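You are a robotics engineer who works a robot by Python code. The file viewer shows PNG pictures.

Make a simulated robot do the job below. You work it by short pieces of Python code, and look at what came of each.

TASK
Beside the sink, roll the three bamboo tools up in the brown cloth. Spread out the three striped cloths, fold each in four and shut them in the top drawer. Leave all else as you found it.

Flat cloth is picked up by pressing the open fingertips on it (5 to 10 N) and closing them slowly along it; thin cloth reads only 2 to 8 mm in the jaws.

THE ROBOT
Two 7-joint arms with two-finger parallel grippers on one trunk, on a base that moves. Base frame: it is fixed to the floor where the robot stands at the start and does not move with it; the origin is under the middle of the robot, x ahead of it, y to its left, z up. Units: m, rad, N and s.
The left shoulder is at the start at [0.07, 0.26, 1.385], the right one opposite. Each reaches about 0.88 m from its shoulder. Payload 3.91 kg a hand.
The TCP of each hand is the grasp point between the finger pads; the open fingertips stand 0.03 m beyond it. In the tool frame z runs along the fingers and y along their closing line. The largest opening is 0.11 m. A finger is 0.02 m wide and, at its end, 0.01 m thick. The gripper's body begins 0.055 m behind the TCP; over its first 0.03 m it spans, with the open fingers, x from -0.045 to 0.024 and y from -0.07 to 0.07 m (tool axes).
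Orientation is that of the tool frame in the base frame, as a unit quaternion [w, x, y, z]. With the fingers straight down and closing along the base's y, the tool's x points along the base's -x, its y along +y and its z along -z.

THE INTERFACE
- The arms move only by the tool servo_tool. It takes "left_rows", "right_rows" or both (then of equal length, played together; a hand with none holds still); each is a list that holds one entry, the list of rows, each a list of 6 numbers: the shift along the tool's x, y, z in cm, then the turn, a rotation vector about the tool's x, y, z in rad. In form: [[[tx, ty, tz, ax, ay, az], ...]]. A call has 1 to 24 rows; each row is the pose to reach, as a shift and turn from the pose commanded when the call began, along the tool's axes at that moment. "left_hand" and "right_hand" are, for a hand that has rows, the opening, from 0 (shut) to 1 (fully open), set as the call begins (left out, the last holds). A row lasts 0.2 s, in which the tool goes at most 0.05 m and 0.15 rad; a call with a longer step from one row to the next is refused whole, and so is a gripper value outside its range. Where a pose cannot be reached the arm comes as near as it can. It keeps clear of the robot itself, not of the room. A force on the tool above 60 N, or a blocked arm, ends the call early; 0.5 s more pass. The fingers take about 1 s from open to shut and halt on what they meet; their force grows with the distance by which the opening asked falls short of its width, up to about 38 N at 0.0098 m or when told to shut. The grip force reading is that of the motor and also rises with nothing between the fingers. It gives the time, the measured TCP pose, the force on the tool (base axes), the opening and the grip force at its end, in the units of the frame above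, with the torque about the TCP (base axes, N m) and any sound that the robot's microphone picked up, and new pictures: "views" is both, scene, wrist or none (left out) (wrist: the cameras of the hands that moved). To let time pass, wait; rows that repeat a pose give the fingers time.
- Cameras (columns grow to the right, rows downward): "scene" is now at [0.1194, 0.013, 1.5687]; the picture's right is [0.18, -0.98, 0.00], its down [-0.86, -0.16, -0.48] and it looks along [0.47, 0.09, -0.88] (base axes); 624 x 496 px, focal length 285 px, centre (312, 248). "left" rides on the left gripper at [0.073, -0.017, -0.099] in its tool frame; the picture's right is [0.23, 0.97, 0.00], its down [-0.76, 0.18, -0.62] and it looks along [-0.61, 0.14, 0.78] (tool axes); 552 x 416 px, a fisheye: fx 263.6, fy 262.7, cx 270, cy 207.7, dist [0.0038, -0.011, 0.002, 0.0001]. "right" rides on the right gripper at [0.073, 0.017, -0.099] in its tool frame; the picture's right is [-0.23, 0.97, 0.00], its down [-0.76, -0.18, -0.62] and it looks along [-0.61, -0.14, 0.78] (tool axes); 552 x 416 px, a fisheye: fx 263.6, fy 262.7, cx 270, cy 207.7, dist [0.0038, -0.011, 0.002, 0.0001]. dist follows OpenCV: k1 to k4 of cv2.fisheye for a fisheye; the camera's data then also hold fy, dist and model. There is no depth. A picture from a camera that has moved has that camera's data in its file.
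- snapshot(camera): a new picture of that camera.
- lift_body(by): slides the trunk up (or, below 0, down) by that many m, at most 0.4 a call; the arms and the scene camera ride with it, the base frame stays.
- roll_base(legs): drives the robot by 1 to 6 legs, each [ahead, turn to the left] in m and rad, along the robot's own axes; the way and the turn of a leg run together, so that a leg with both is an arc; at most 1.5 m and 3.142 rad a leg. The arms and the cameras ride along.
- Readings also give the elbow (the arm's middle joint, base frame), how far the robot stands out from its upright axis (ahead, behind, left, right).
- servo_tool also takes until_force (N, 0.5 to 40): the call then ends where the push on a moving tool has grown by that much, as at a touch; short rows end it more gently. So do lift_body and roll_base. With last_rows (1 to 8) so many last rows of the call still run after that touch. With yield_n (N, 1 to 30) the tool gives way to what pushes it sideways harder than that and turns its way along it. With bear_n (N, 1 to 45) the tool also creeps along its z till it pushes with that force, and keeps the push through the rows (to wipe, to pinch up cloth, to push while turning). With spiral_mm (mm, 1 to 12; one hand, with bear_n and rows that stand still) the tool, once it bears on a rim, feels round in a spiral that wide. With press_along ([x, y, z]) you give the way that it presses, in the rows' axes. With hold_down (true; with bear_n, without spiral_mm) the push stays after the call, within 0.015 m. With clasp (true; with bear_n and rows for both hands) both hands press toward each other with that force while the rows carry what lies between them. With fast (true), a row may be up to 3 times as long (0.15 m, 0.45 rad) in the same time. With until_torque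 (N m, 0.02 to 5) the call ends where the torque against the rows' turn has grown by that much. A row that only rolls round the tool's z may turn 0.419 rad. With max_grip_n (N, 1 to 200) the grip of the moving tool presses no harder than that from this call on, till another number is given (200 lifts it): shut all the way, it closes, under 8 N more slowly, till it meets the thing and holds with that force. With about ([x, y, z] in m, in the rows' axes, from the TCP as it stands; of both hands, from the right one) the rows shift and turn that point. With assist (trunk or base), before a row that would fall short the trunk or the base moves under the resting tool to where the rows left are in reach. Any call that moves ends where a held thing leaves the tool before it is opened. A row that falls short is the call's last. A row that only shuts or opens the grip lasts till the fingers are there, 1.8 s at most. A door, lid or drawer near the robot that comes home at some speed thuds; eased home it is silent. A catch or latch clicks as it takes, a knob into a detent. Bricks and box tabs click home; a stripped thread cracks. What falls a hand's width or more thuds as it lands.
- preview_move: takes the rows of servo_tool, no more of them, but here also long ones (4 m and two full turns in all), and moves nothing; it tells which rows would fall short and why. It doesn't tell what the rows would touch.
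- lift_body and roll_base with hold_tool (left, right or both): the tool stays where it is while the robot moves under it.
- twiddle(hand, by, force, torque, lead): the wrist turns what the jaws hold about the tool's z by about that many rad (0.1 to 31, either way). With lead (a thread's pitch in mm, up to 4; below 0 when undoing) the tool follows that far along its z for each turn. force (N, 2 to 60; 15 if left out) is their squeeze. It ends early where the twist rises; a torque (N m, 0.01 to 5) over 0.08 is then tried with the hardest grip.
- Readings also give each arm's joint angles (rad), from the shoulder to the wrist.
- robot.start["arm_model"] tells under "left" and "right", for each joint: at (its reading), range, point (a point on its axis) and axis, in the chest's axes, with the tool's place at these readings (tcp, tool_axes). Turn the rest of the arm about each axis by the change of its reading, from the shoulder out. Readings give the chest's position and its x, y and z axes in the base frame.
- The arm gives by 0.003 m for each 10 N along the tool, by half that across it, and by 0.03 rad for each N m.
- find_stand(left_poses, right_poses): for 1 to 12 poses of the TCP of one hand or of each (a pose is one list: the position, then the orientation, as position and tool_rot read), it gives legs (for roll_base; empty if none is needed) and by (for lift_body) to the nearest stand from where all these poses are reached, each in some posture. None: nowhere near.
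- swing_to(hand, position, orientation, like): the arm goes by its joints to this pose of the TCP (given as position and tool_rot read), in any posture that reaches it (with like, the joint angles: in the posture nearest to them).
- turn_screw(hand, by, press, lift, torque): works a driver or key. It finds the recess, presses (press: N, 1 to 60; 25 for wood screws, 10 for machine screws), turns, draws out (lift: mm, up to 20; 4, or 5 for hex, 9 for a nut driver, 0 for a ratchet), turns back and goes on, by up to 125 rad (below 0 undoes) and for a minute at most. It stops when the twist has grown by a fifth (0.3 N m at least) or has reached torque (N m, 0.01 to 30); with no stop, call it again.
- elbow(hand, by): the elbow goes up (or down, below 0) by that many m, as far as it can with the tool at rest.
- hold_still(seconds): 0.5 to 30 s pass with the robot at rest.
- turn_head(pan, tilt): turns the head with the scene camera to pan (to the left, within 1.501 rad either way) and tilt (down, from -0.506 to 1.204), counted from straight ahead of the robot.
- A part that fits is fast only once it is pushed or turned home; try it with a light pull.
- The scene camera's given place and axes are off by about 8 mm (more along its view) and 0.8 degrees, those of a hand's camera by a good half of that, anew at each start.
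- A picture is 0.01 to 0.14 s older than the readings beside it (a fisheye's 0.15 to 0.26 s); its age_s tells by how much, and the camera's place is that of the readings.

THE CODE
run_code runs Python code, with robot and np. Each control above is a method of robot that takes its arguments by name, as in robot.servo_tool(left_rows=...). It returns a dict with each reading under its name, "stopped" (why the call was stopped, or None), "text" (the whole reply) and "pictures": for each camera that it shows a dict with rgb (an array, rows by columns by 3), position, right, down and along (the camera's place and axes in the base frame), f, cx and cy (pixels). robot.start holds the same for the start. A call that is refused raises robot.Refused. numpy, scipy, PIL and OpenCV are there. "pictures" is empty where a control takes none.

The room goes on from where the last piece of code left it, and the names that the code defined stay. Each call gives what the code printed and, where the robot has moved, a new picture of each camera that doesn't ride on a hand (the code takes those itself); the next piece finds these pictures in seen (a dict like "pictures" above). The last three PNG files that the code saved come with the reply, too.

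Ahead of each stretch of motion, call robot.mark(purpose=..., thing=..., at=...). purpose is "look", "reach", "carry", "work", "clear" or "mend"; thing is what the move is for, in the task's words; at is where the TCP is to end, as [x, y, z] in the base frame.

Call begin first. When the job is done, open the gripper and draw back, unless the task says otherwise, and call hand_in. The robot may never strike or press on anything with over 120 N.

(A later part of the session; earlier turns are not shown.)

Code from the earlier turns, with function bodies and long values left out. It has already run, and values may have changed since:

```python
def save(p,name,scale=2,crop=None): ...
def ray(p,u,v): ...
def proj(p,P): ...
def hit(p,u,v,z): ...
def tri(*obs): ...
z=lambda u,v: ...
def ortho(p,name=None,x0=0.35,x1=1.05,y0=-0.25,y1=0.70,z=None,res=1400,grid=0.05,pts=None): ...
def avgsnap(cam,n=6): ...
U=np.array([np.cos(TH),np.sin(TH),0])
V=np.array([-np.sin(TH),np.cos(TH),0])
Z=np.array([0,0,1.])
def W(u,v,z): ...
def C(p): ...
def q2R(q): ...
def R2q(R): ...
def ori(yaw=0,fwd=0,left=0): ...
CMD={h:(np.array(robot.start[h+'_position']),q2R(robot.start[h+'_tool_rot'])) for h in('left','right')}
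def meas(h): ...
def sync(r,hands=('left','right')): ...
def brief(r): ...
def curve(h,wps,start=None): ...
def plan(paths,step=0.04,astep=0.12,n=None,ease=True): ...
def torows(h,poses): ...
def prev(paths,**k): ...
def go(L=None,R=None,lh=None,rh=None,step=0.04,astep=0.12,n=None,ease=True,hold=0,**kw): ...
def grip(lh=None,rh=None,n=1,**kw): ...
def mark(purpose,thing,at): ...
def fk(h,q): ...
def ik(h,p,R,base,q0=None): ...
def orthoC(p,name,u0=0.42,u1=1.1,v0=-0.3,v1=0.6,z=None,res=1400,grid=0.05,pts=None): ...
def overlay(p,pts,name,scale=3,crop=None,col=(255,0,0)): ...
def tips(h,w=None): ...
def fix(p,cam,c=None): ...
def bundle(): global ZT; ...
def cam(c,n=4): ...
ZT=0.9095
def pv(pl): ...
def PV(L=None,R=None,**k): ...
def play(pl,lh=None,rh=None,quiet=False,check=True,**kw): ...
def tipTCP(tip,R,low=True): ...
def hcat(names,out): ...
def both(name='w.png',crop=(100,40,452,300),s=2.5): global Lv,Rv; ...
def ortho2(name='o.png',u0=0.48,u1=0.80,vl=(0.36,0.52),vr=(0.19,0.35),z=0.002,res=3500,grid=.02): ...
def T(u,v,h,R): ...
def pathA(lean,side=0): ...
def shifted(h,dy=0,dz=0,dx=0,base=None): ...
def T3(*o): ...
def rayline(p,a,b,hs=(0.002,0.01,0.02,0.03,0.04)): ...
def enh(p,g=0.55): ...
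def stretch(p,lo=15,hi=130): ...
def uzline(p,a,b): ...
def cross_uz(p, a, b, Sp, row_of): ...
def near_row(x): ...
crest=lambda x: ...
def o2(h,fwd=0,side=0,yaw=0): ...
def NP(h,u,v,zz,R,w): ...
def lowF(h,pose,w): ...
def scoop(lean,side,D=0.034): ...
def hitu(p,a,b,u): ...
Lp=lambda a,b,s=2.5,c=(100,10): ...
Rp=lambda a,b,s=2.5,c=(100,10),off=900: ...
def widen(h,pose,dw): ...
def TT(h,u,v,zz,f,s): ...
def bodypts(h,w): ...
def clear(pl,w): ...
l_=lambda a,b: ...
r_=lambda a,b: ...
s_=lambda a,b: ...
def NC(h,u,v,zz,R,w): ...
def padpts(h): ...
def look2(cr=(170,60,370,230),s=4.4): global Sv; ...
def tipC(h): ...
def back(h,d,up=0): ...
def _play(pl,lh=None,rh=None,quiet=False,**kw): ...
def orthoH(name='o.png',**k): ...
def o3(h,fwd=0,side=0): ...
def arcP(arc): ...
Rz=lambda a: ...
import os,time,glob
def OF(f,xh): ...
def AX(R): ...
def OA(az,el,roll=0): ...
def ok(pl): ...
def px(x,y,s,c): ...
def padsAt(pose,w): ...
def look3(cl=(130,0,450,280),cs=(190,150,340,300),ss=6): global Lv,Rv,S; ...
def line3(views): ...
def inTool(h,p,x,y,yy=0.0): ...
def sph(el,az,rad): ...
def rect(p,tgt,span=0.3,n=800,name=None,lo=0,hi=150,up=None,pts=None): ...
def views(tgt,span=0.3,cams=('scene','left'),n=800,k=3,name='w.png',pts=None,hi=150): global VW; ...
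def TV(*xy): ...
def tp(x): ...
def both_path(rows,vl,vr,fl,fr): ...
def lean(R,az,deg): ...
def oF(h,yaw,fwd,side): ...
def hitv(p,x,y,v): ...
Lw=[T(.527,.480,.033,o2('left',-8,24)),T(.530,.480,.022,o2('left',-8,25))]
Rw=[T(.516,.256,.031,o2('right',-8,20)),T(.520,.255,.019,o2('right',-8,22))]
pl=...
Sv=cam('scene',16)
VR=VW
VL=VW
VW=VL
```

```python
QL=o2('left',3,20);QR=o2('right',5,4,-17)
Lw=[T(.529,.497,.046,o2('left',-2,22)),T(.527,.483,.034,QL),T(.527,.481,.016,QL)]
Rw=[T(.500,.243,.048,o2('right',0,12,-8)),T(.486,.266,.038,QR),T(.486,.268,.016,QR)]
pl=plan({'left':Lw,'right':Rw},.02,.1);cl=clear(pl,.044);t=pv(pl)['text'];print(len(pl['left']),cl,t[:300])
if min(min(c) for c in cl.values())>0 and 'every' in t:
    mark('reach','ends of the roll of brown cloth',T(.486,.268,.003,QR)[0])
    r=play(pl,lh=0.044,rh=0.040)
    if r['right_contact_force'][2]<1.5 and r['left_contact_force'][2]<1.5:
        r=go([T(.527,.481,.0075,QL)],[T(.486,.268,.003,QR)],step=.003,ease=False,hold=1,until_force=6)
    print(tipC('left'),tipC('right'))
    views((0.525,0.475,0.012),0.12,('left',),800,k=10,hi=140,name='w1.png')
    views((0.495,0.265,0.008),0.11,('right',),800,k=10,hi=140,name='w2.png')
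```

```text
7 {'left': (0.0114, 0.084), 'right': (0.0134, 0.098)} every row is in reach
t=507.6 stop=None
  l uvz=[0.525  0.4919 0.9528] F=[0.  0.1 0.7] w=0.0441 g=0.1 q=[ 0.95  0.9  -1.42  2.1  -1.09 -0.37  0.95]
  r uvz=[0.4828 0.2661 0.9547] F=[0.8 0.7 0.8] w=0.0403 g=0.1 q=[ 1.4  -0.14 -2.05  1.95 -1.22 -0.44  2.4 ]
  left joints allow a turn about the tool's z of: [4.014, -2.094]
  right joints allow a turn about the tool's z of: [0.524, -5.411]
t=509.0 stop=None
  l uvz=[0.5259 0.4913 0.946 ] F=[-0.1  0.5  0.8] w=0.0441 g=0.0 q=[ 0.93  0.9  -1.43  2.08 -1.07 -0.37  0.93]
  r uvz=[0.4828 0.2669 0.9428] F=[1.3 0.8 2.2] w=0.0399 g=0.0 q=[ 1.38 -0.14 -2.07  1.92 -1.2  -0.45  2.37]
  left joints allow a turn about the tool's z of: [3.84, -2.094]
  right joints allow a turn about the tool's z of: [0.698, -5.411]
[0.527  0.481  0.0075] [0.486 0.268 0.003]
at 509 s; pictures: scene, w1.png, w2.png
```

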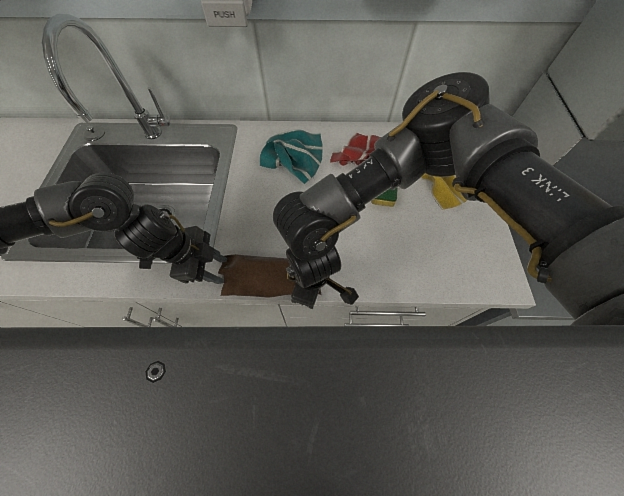

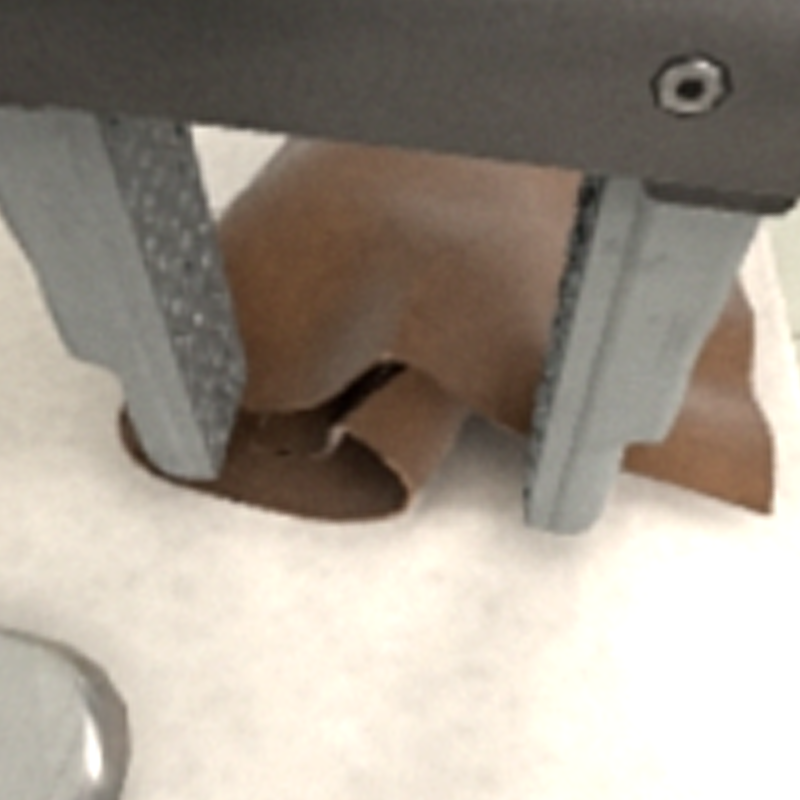

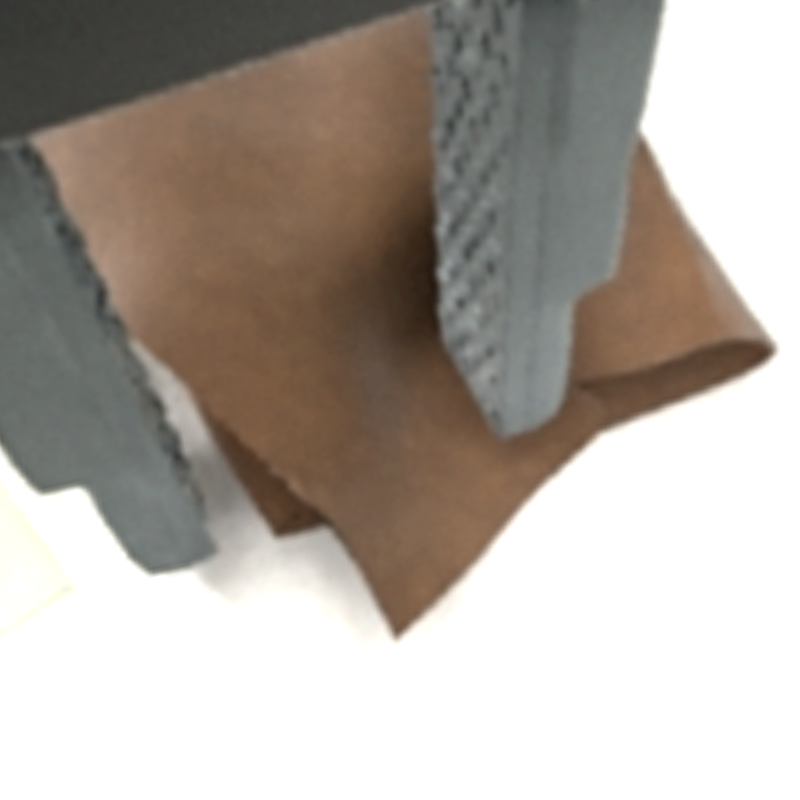

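```python
a,b=CMD['left'],CMD['right'];dR=np.cos(np.radians(17))*U-np.sin(np.radians(17))*V
ks=np.r_[0,0,np.linspace(.08,1,12)]
mark('work','ends of the roll of brown cloth',b[0]+dR*.008)
r=play({'left':[(a[0]+U*.002*k-Z*.0003,a[1]) for k in ks],'right':[(b[0]+dR*.008*k+V*.002*k-Z*.0006,b[1]) for k in ks]},lh=0,rh=0,max_grip_n=7.5)
time.sleep(.5)
Sv=cam('scene',16);save(stretch(Sv,15,130),'s.png',8,(200,235,345,320))
views((0.525,0.475,0.012),0.12,('left',),800,k=10,hi=140,name='w1.png')
views((0.495,0.265,0.008),0.11,('right',),800,k=10,hi=140,name='w2.png')
```

```text
t=514.9 stop=None
  l uvz=[0.5274 0.4911 0.9455] F=[-0.8  0.7  2.9] w=0.0019 g=20.2 q=[ 0.93  0.89 -1.42  2.07 -1.07 -0.37  0.92]
  r uvz=[0.4902 0.2661 0.9421] F=[0.5 0.4 1.2] w=0.0125 g=4.8 q=[ 1.38 -0.13 -2.06  1.9  -1.2  -0.44  2.33]
  left joints allow a turn about the tool's z of: [3.84, -2.094]
  right joints allow a turn about the tool's z of: [0.698, -5.411]
at 515 s; pictures: scene, s.png, w1.png, w2.png
```

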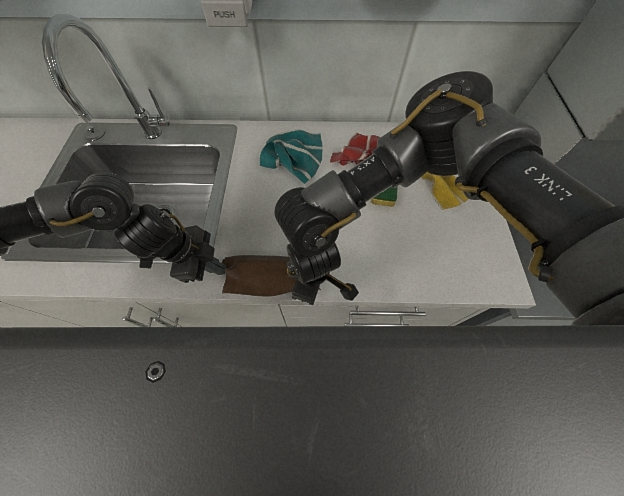

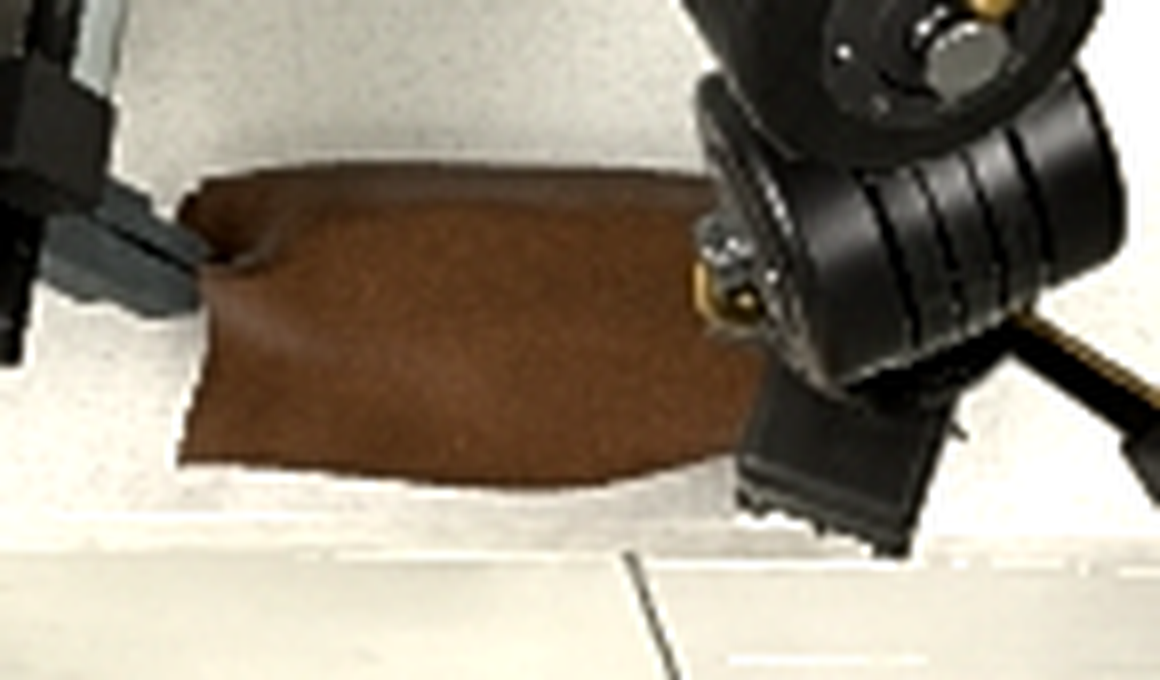

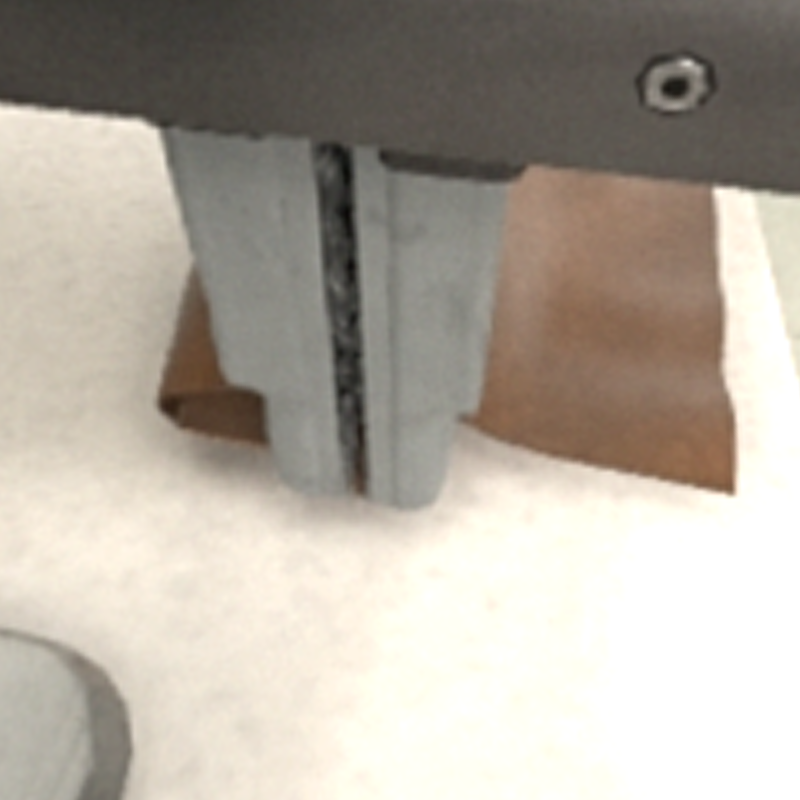

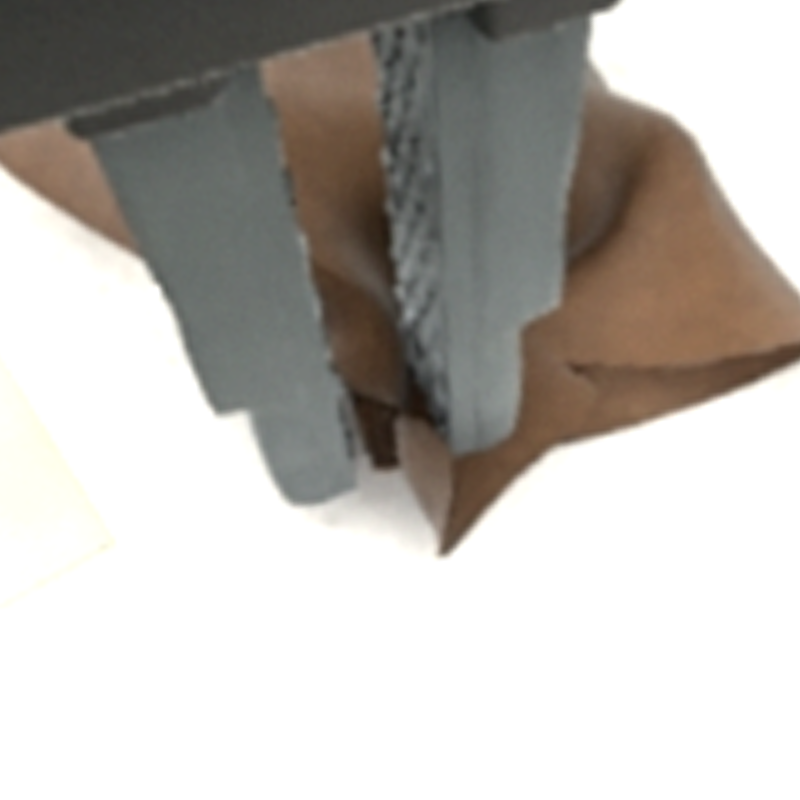

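```python
p=cam('right',30);save(stretch(p,10,120),'r.png',9,(225,90,335,200))
views((0.495,0.275,0.008),0.06,('right',),900,k=30,hi=100,name='w2.png',pts=padsAt(meas('right'),.0125))
p=cam('left',20);save(stretch(p,10,160),'l.png',4,(150,60,420,260))
```

```text
at 515 s; pictures: r.png, w2.png, l.png
```

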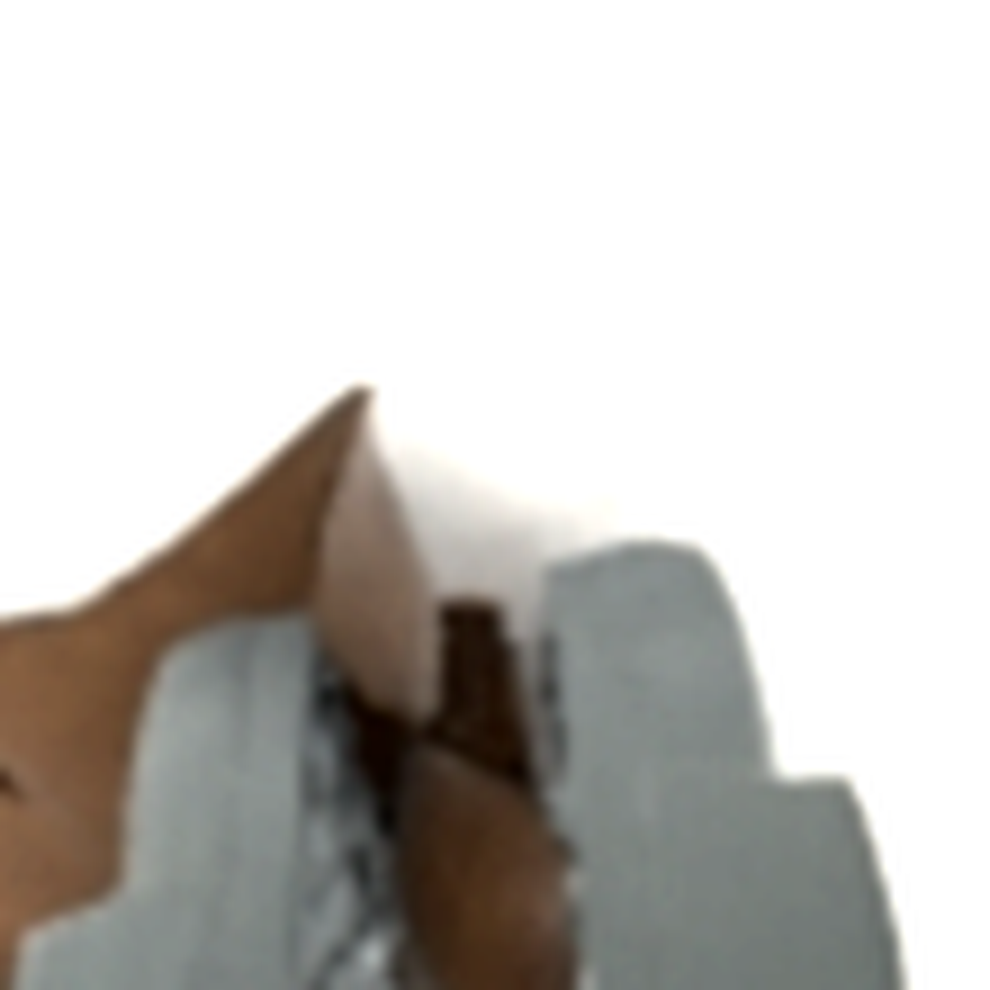

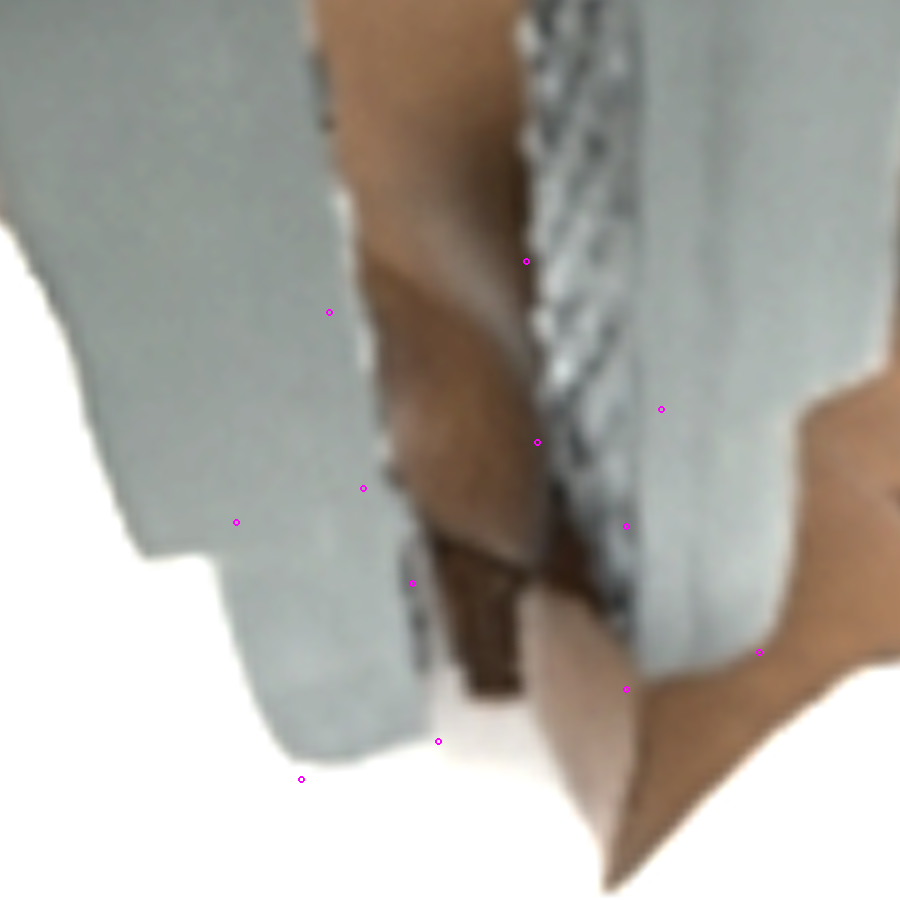

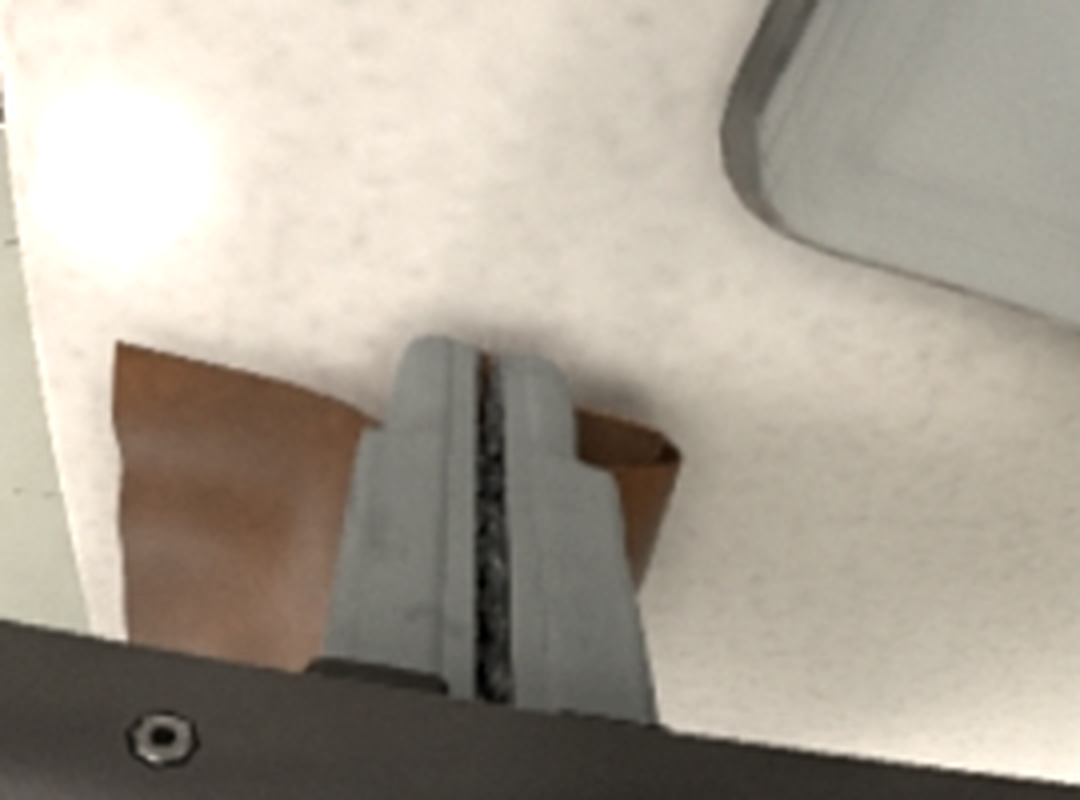

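```python
b=CMD['right'];bp=(b[0]-Z*.0010,b[1])
Lw=[T(.531,.480,.022,o2('left',0,21)),T(.540,.478,.040,o2('left',-6,23)),T(.553,.476,.050,o2('left',-14,24))]
mark('work','roll the brown cloth on over its tail',Lw[-1][0])
pl=plan({'left':Lw},.007,.08,ease=False);pl['right']=[bp]*len(pl['left'])
r=play(pl)
Sv=cam('scene',16);save(stretch(Sv,15,130),'s.png',8,(200,235,345,320))
views((0.54,0.475,0.02),0.14,('left',),800,k=10,hi=140,name='w1.png')
views((0.51,0.30,0.012),0.16,('right',),800,k=10,hi=140,name='w2.png')
```

```text
t=516.9 stop=None
  l uvz=[0.5594 0.4882 0.986 ] F=[-0.6 -0.6  0. ] w=0.0019 g=20.0 q=[ 1.13  0.8  -1.46  1.84 -1.23  0.09  0.99]
  r uvz=[0.4902 0.2663 0.9419] F=[0.6 0.9 2.8] w=0.0125 g=4.8 q=[ 1.38 -0.13 -2.06  1.9  -1.2  -0.44  2.34]
  left joints allow a turn about the tool's z of: [4.014, -1.92]
  right joints allow a turn about the tool's z of: [0.698, -5.411]
at 517 s; pictures: scene, s.png, w1.png, w2.png
```

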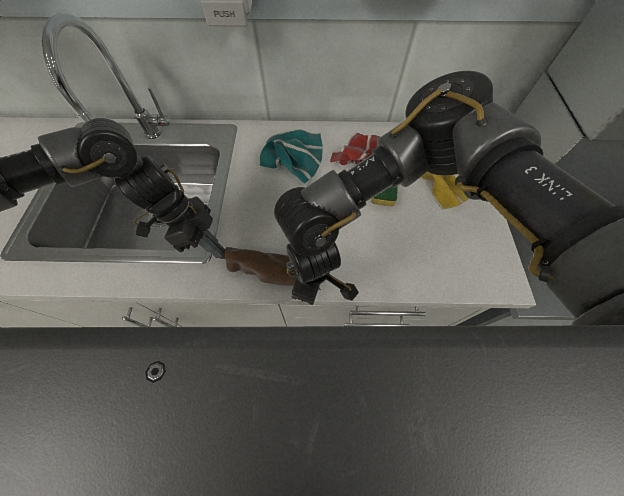

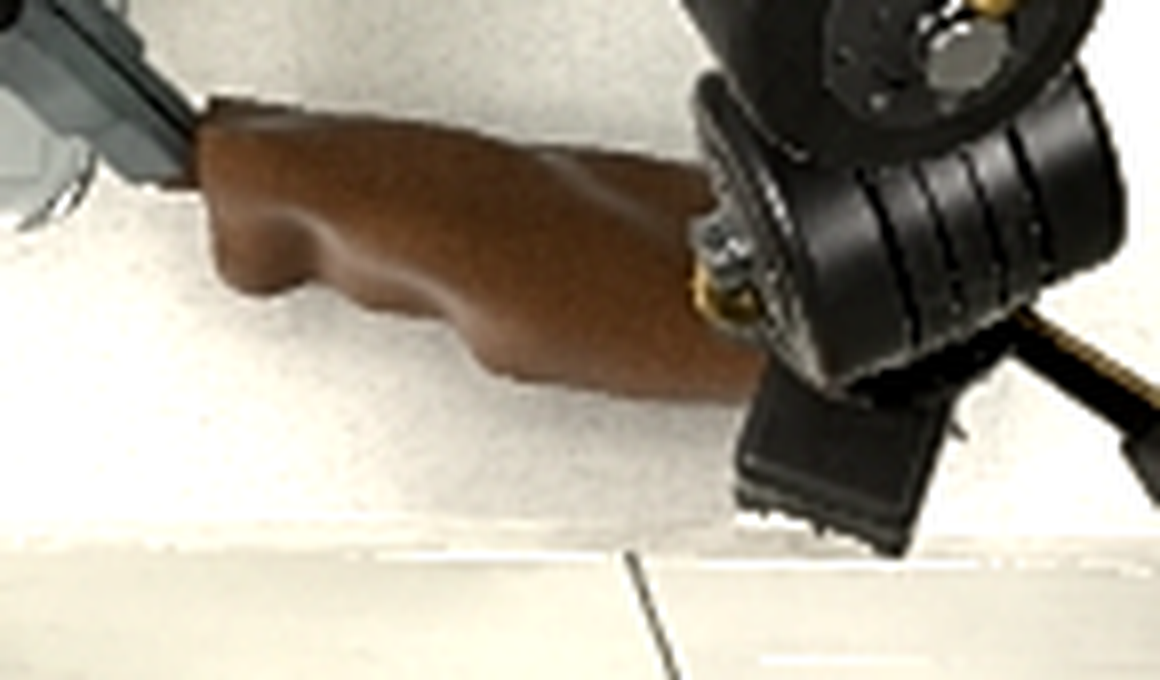

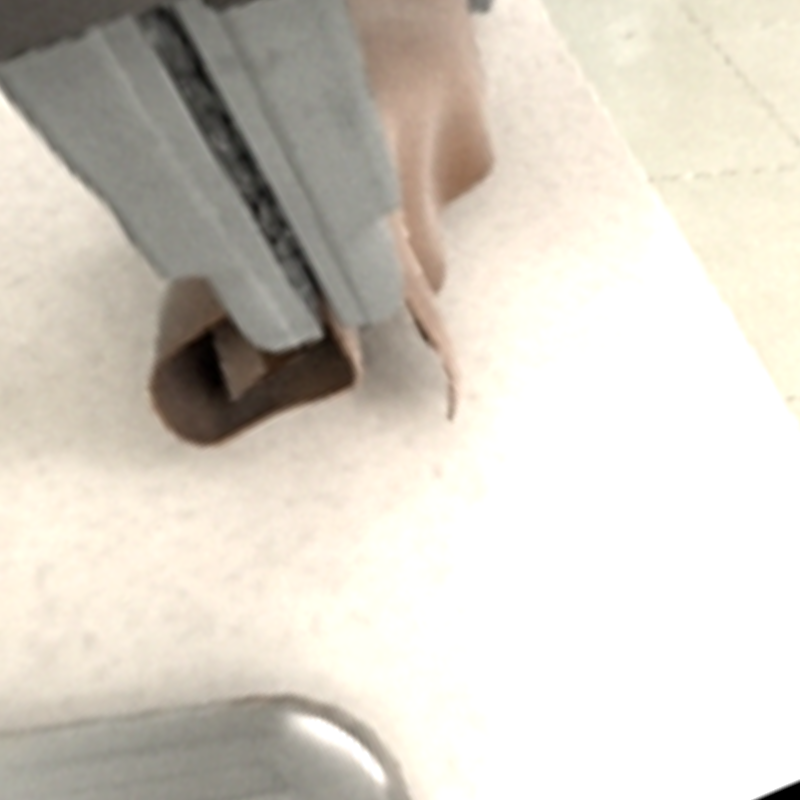

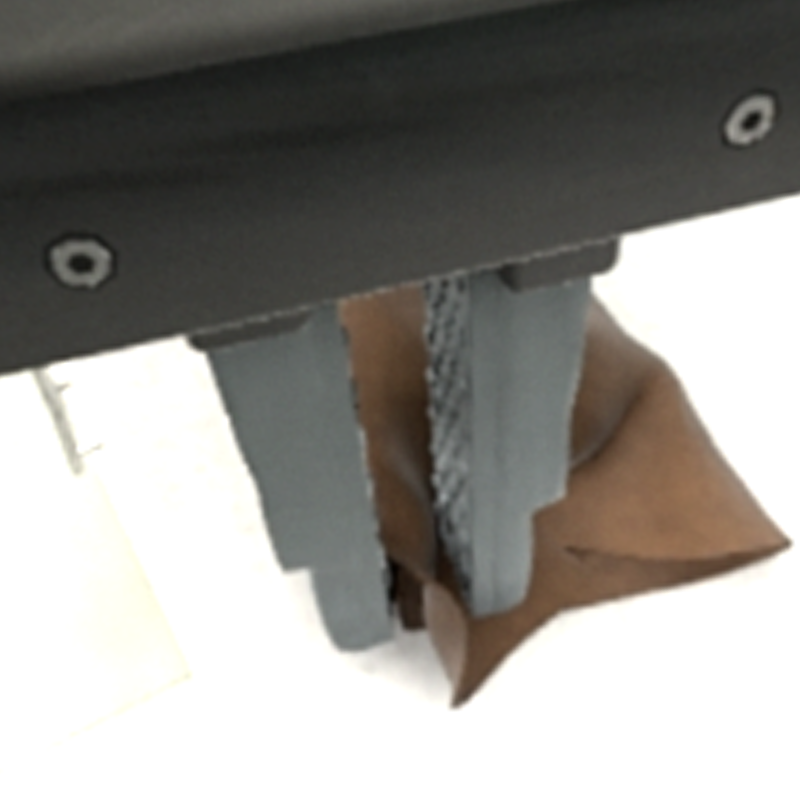

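```python
views((0.54,0.44,0.02),0.16,('scene','left'),900,k=30,hi=150,name='w1.png')
```

```text
at 517 s; pictures: w1.png
```

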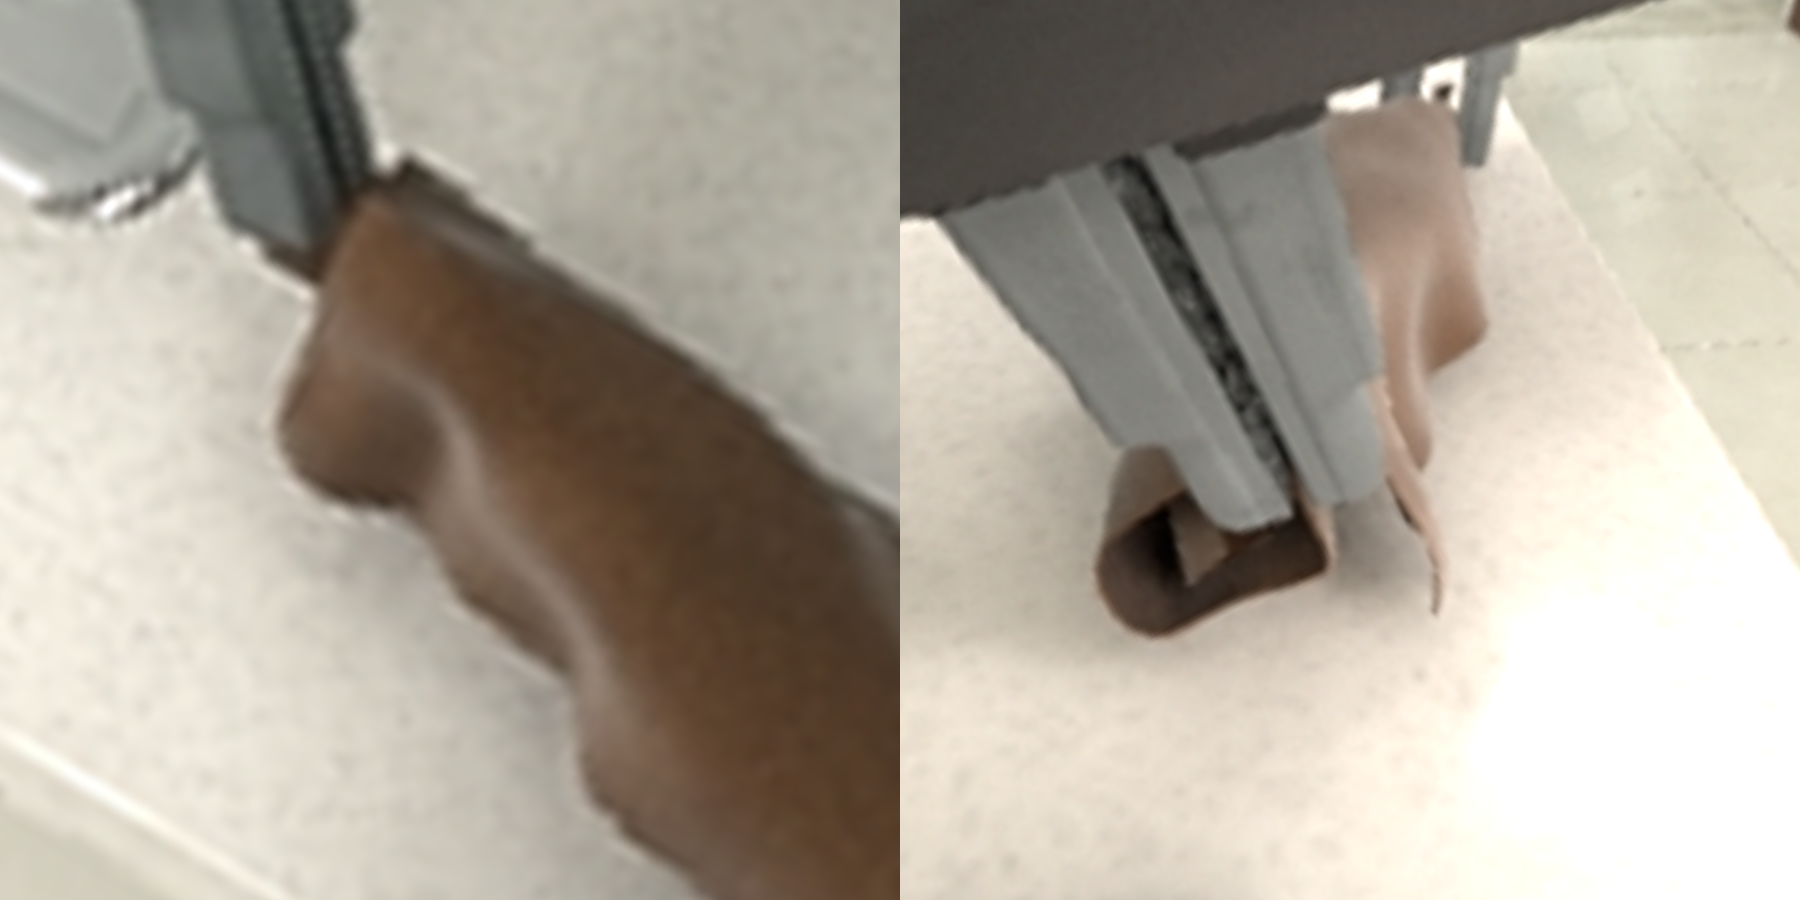

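```python
print('corner',TV((285,445),(1437,614)),'w1',TV((462,598),(1422,470)),'w2',TV((590,790),(1485,332)),'far',TV((408,160),(1098,575)),'near',TV((265,252),(1328,568)))
print(hitv(VW['left'],255,636,0.478),hitv(VW['left'],255,636,0.485))
```

```text
corner (array([0.5295, 0.4693, 0.0075]), [0.0004, 0.0004]) w1 (array([0.5239, 0.4266, 0.0029]), [0.0002, 0.0002]) w2 (array([0.503 , 0.3865, 0.0082]), [0.0, 0.0]) far (array([0.5812, 0.4764, 0.0295]), [0.0001, 0.0001]) near (array([0.5486, 0.485 , 0.0352]), [0.0001, 0.0001])
[0.5742 0.478  0.0174] [0.5734 0.485  0.0249]
at 517 s; pictures: none, as the robot has not moved
```

```python
Q=o2('left',-16,24)
Lw=[T(.552,.476,.043,Q),T(.540,.477,.039,Q),T(.526,.478,.037,Q),T(.513,.479,.034,Q)]
pl=plan({'left':Lw},.006,.08,ease=False)
r=play(pl)
views((0.52,0.44,0.015),0.16,('scene','left'),900,k=20,hi=150,name='w1.png')
```

```text
t=519.2 stop=None
  l uvz=[0.5209 0.4911 0.9704] F=[-0.1  0.   0. ] w=0.0019 g=19.2 q=[ 1.06  0.85 -1.46  1.92 -1.21  0.06  1.02]
  r uvz=[0.4901 0.2664 0.9419] F=[0.2 0.7 3.5] w=0.0125 g=5.6 q=[ 1.38 -0.13 -2.06  1.9  -1.2  -0.44  2.34]
  left joints allow a turn about the tool's z of: [4.014, -1.92]
at 519 s; pictures: scene, w1.png
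```

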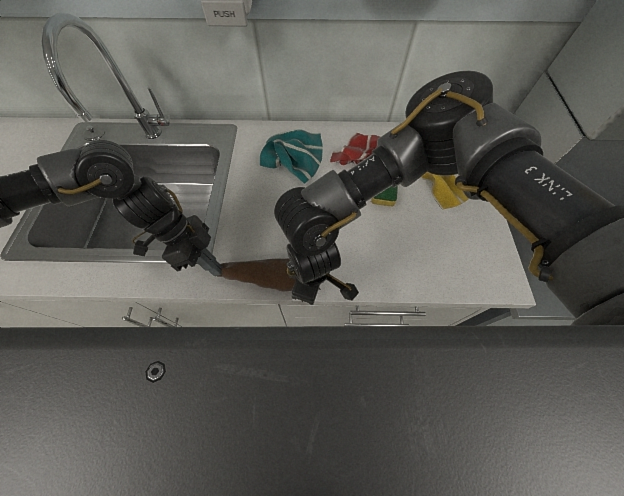

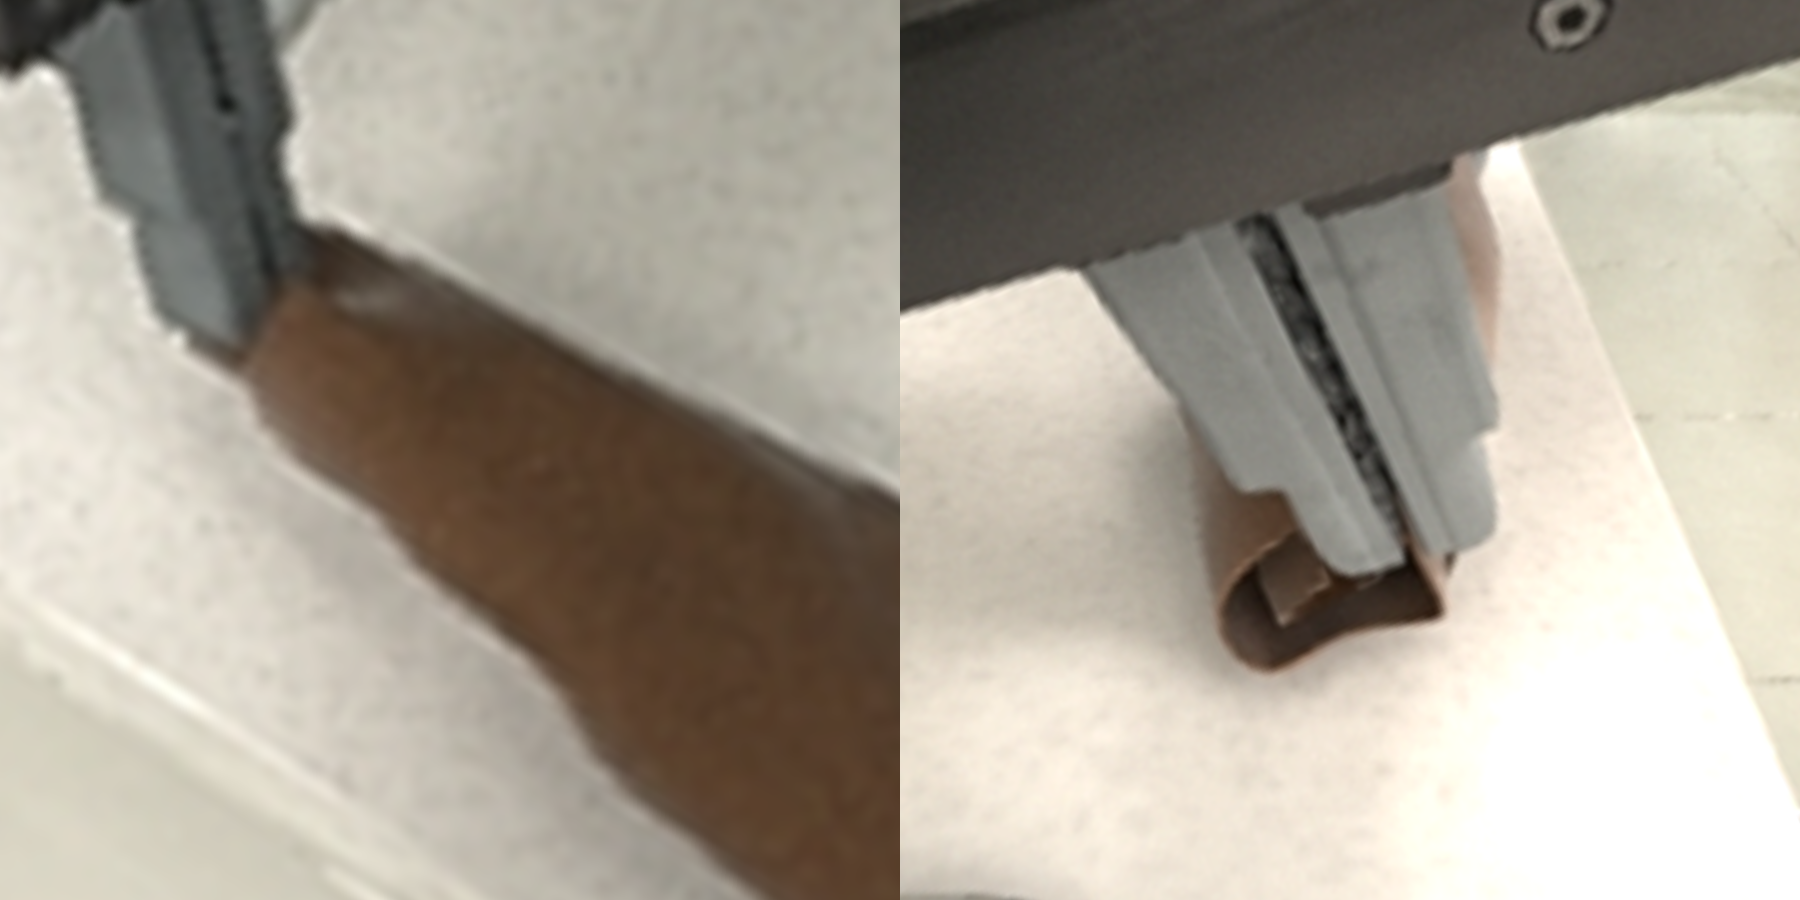

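```python
Q2=o2('left',-8,24)
r=go(L=[T(.509,.480,.027,o2('left',-12,24)),T(.508,.481,.018,Q2)],step=.005,ease=False,quiet=True)
mark('clear','roll of brown cloth',back('left',.04)[0])
b=CMD['right'];oR=(-np.sin(np.radians(17))*U-np.cos(np.radians(17))*V)
pl={'left':[(back('left',d)[0]+V*dv,CMD['left'][1]) for d,dv in[(0,0),(.001,.001),(.004,.004),(.010,.011),(.018,.02),(.03,.028)]],
    'right':[(b[0]+Z*dz+oR*do,b[1]) for dz,do in[(.002,0),(.005,0),(.012,.001),(.024,.004),(.038,.012),(.05,.022)]]}
r=play(pl,lh=0.014,rh=0.024,max_grip_n=200)
time.sleep(2)
Sv=cam('scene',16);orthoC(stretch(Sv,15,130),'o.png',0.42,0.62,0.2,0.54,z=ZT+.01,res=3600,grid=.02)
views((0.515,0.475,0.015),0.13,('left',),800,k=10,hi=140,name='w1.png')
views((0.51,0.27,0.012),0.13,('right',),800,k=10,hi=140,name='w2.png')
```

```text
t=522.3 stop=None
  l uvz=[0.5158 0.5339 0.9825] F=[-0.4  0.1  0.5] w=0.0141 g=0.0 q=[ 1.04  1.01 -1.43  2.04 -1.14 -0.03  0.93]
  r uvz=[0.4842 0.2454 0.9907] F=[0.6 0.7 0.3] w=0.0243 g=0.1 q=[ 1.51 -0.11 -2.04  2.09 -1.22 -0.39  2.48]
  left joints allow a turn about the tool's z of: [3.84, -2.094]
  right joints allow a turn about the tool's z of: [0.524, -5.585]
at 522 s; pictures: scene, o.png, w1.png, w2.png
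```

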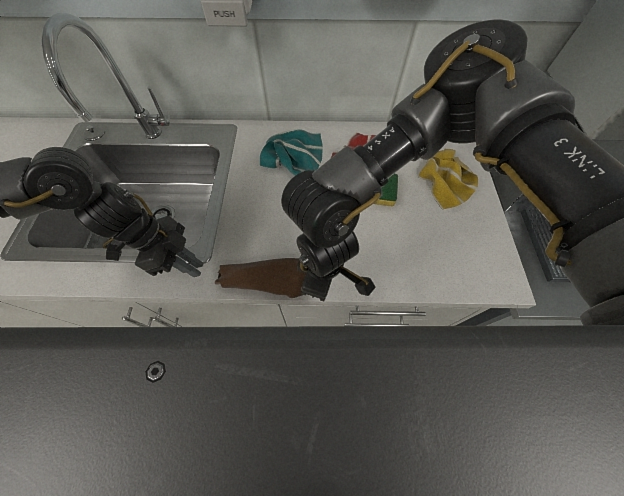

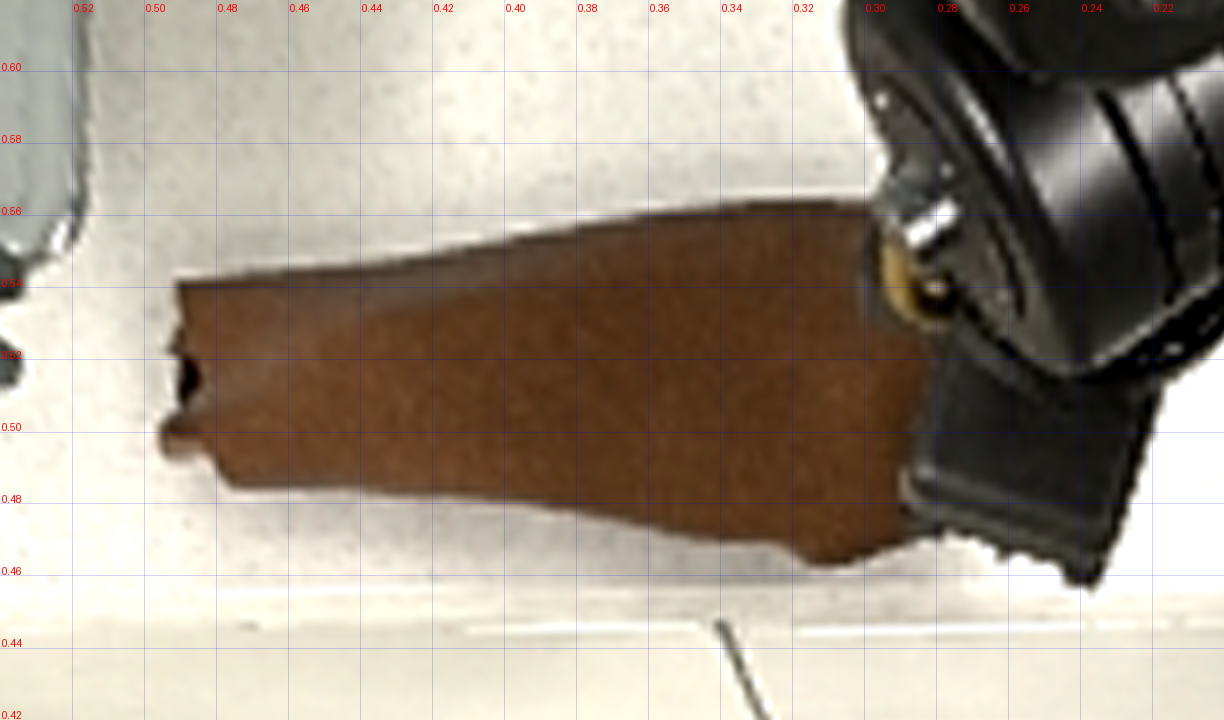

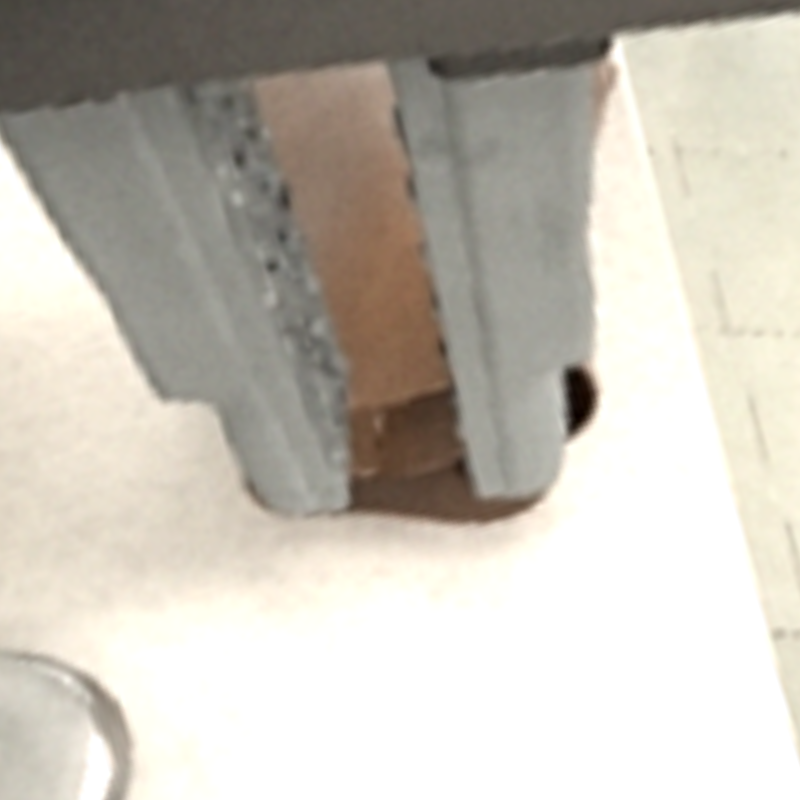

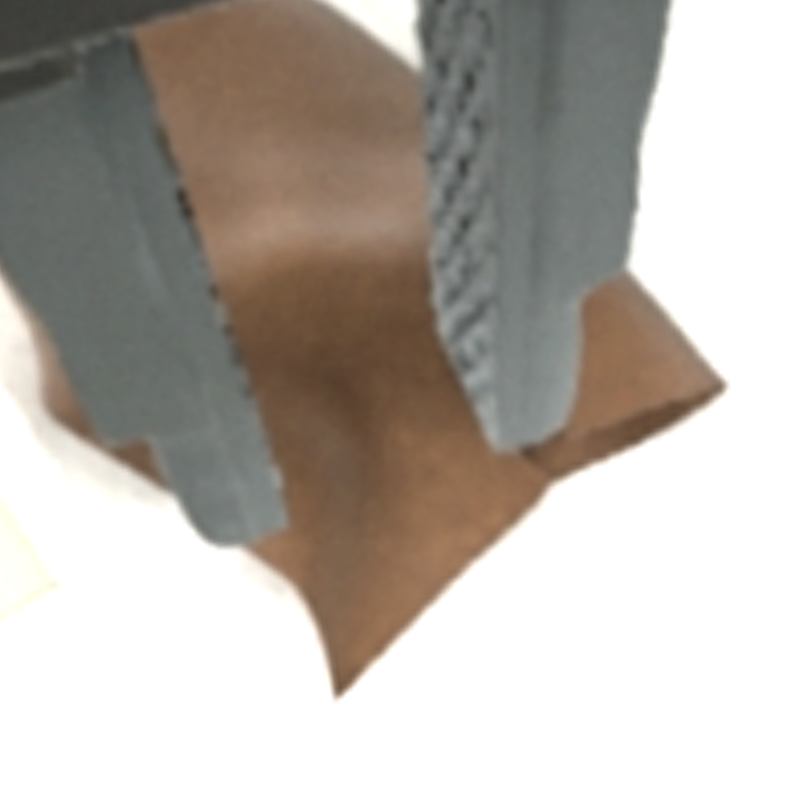

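```python
Sv=cam('scene',40)
orthoC(stretch(Sv,10,170),'o.png',0.78,1.08,0.20,0.50,z=ZT+.01,res=3400,grid=.02)
orthoC(stretch(Sv,10,190),'o2.png',0.68,1.0,-0.28,0.04,z=ZT+.01,res=3200,grid=.02)
```

```text
at 522 s; pictures: o.png, o2.png
```

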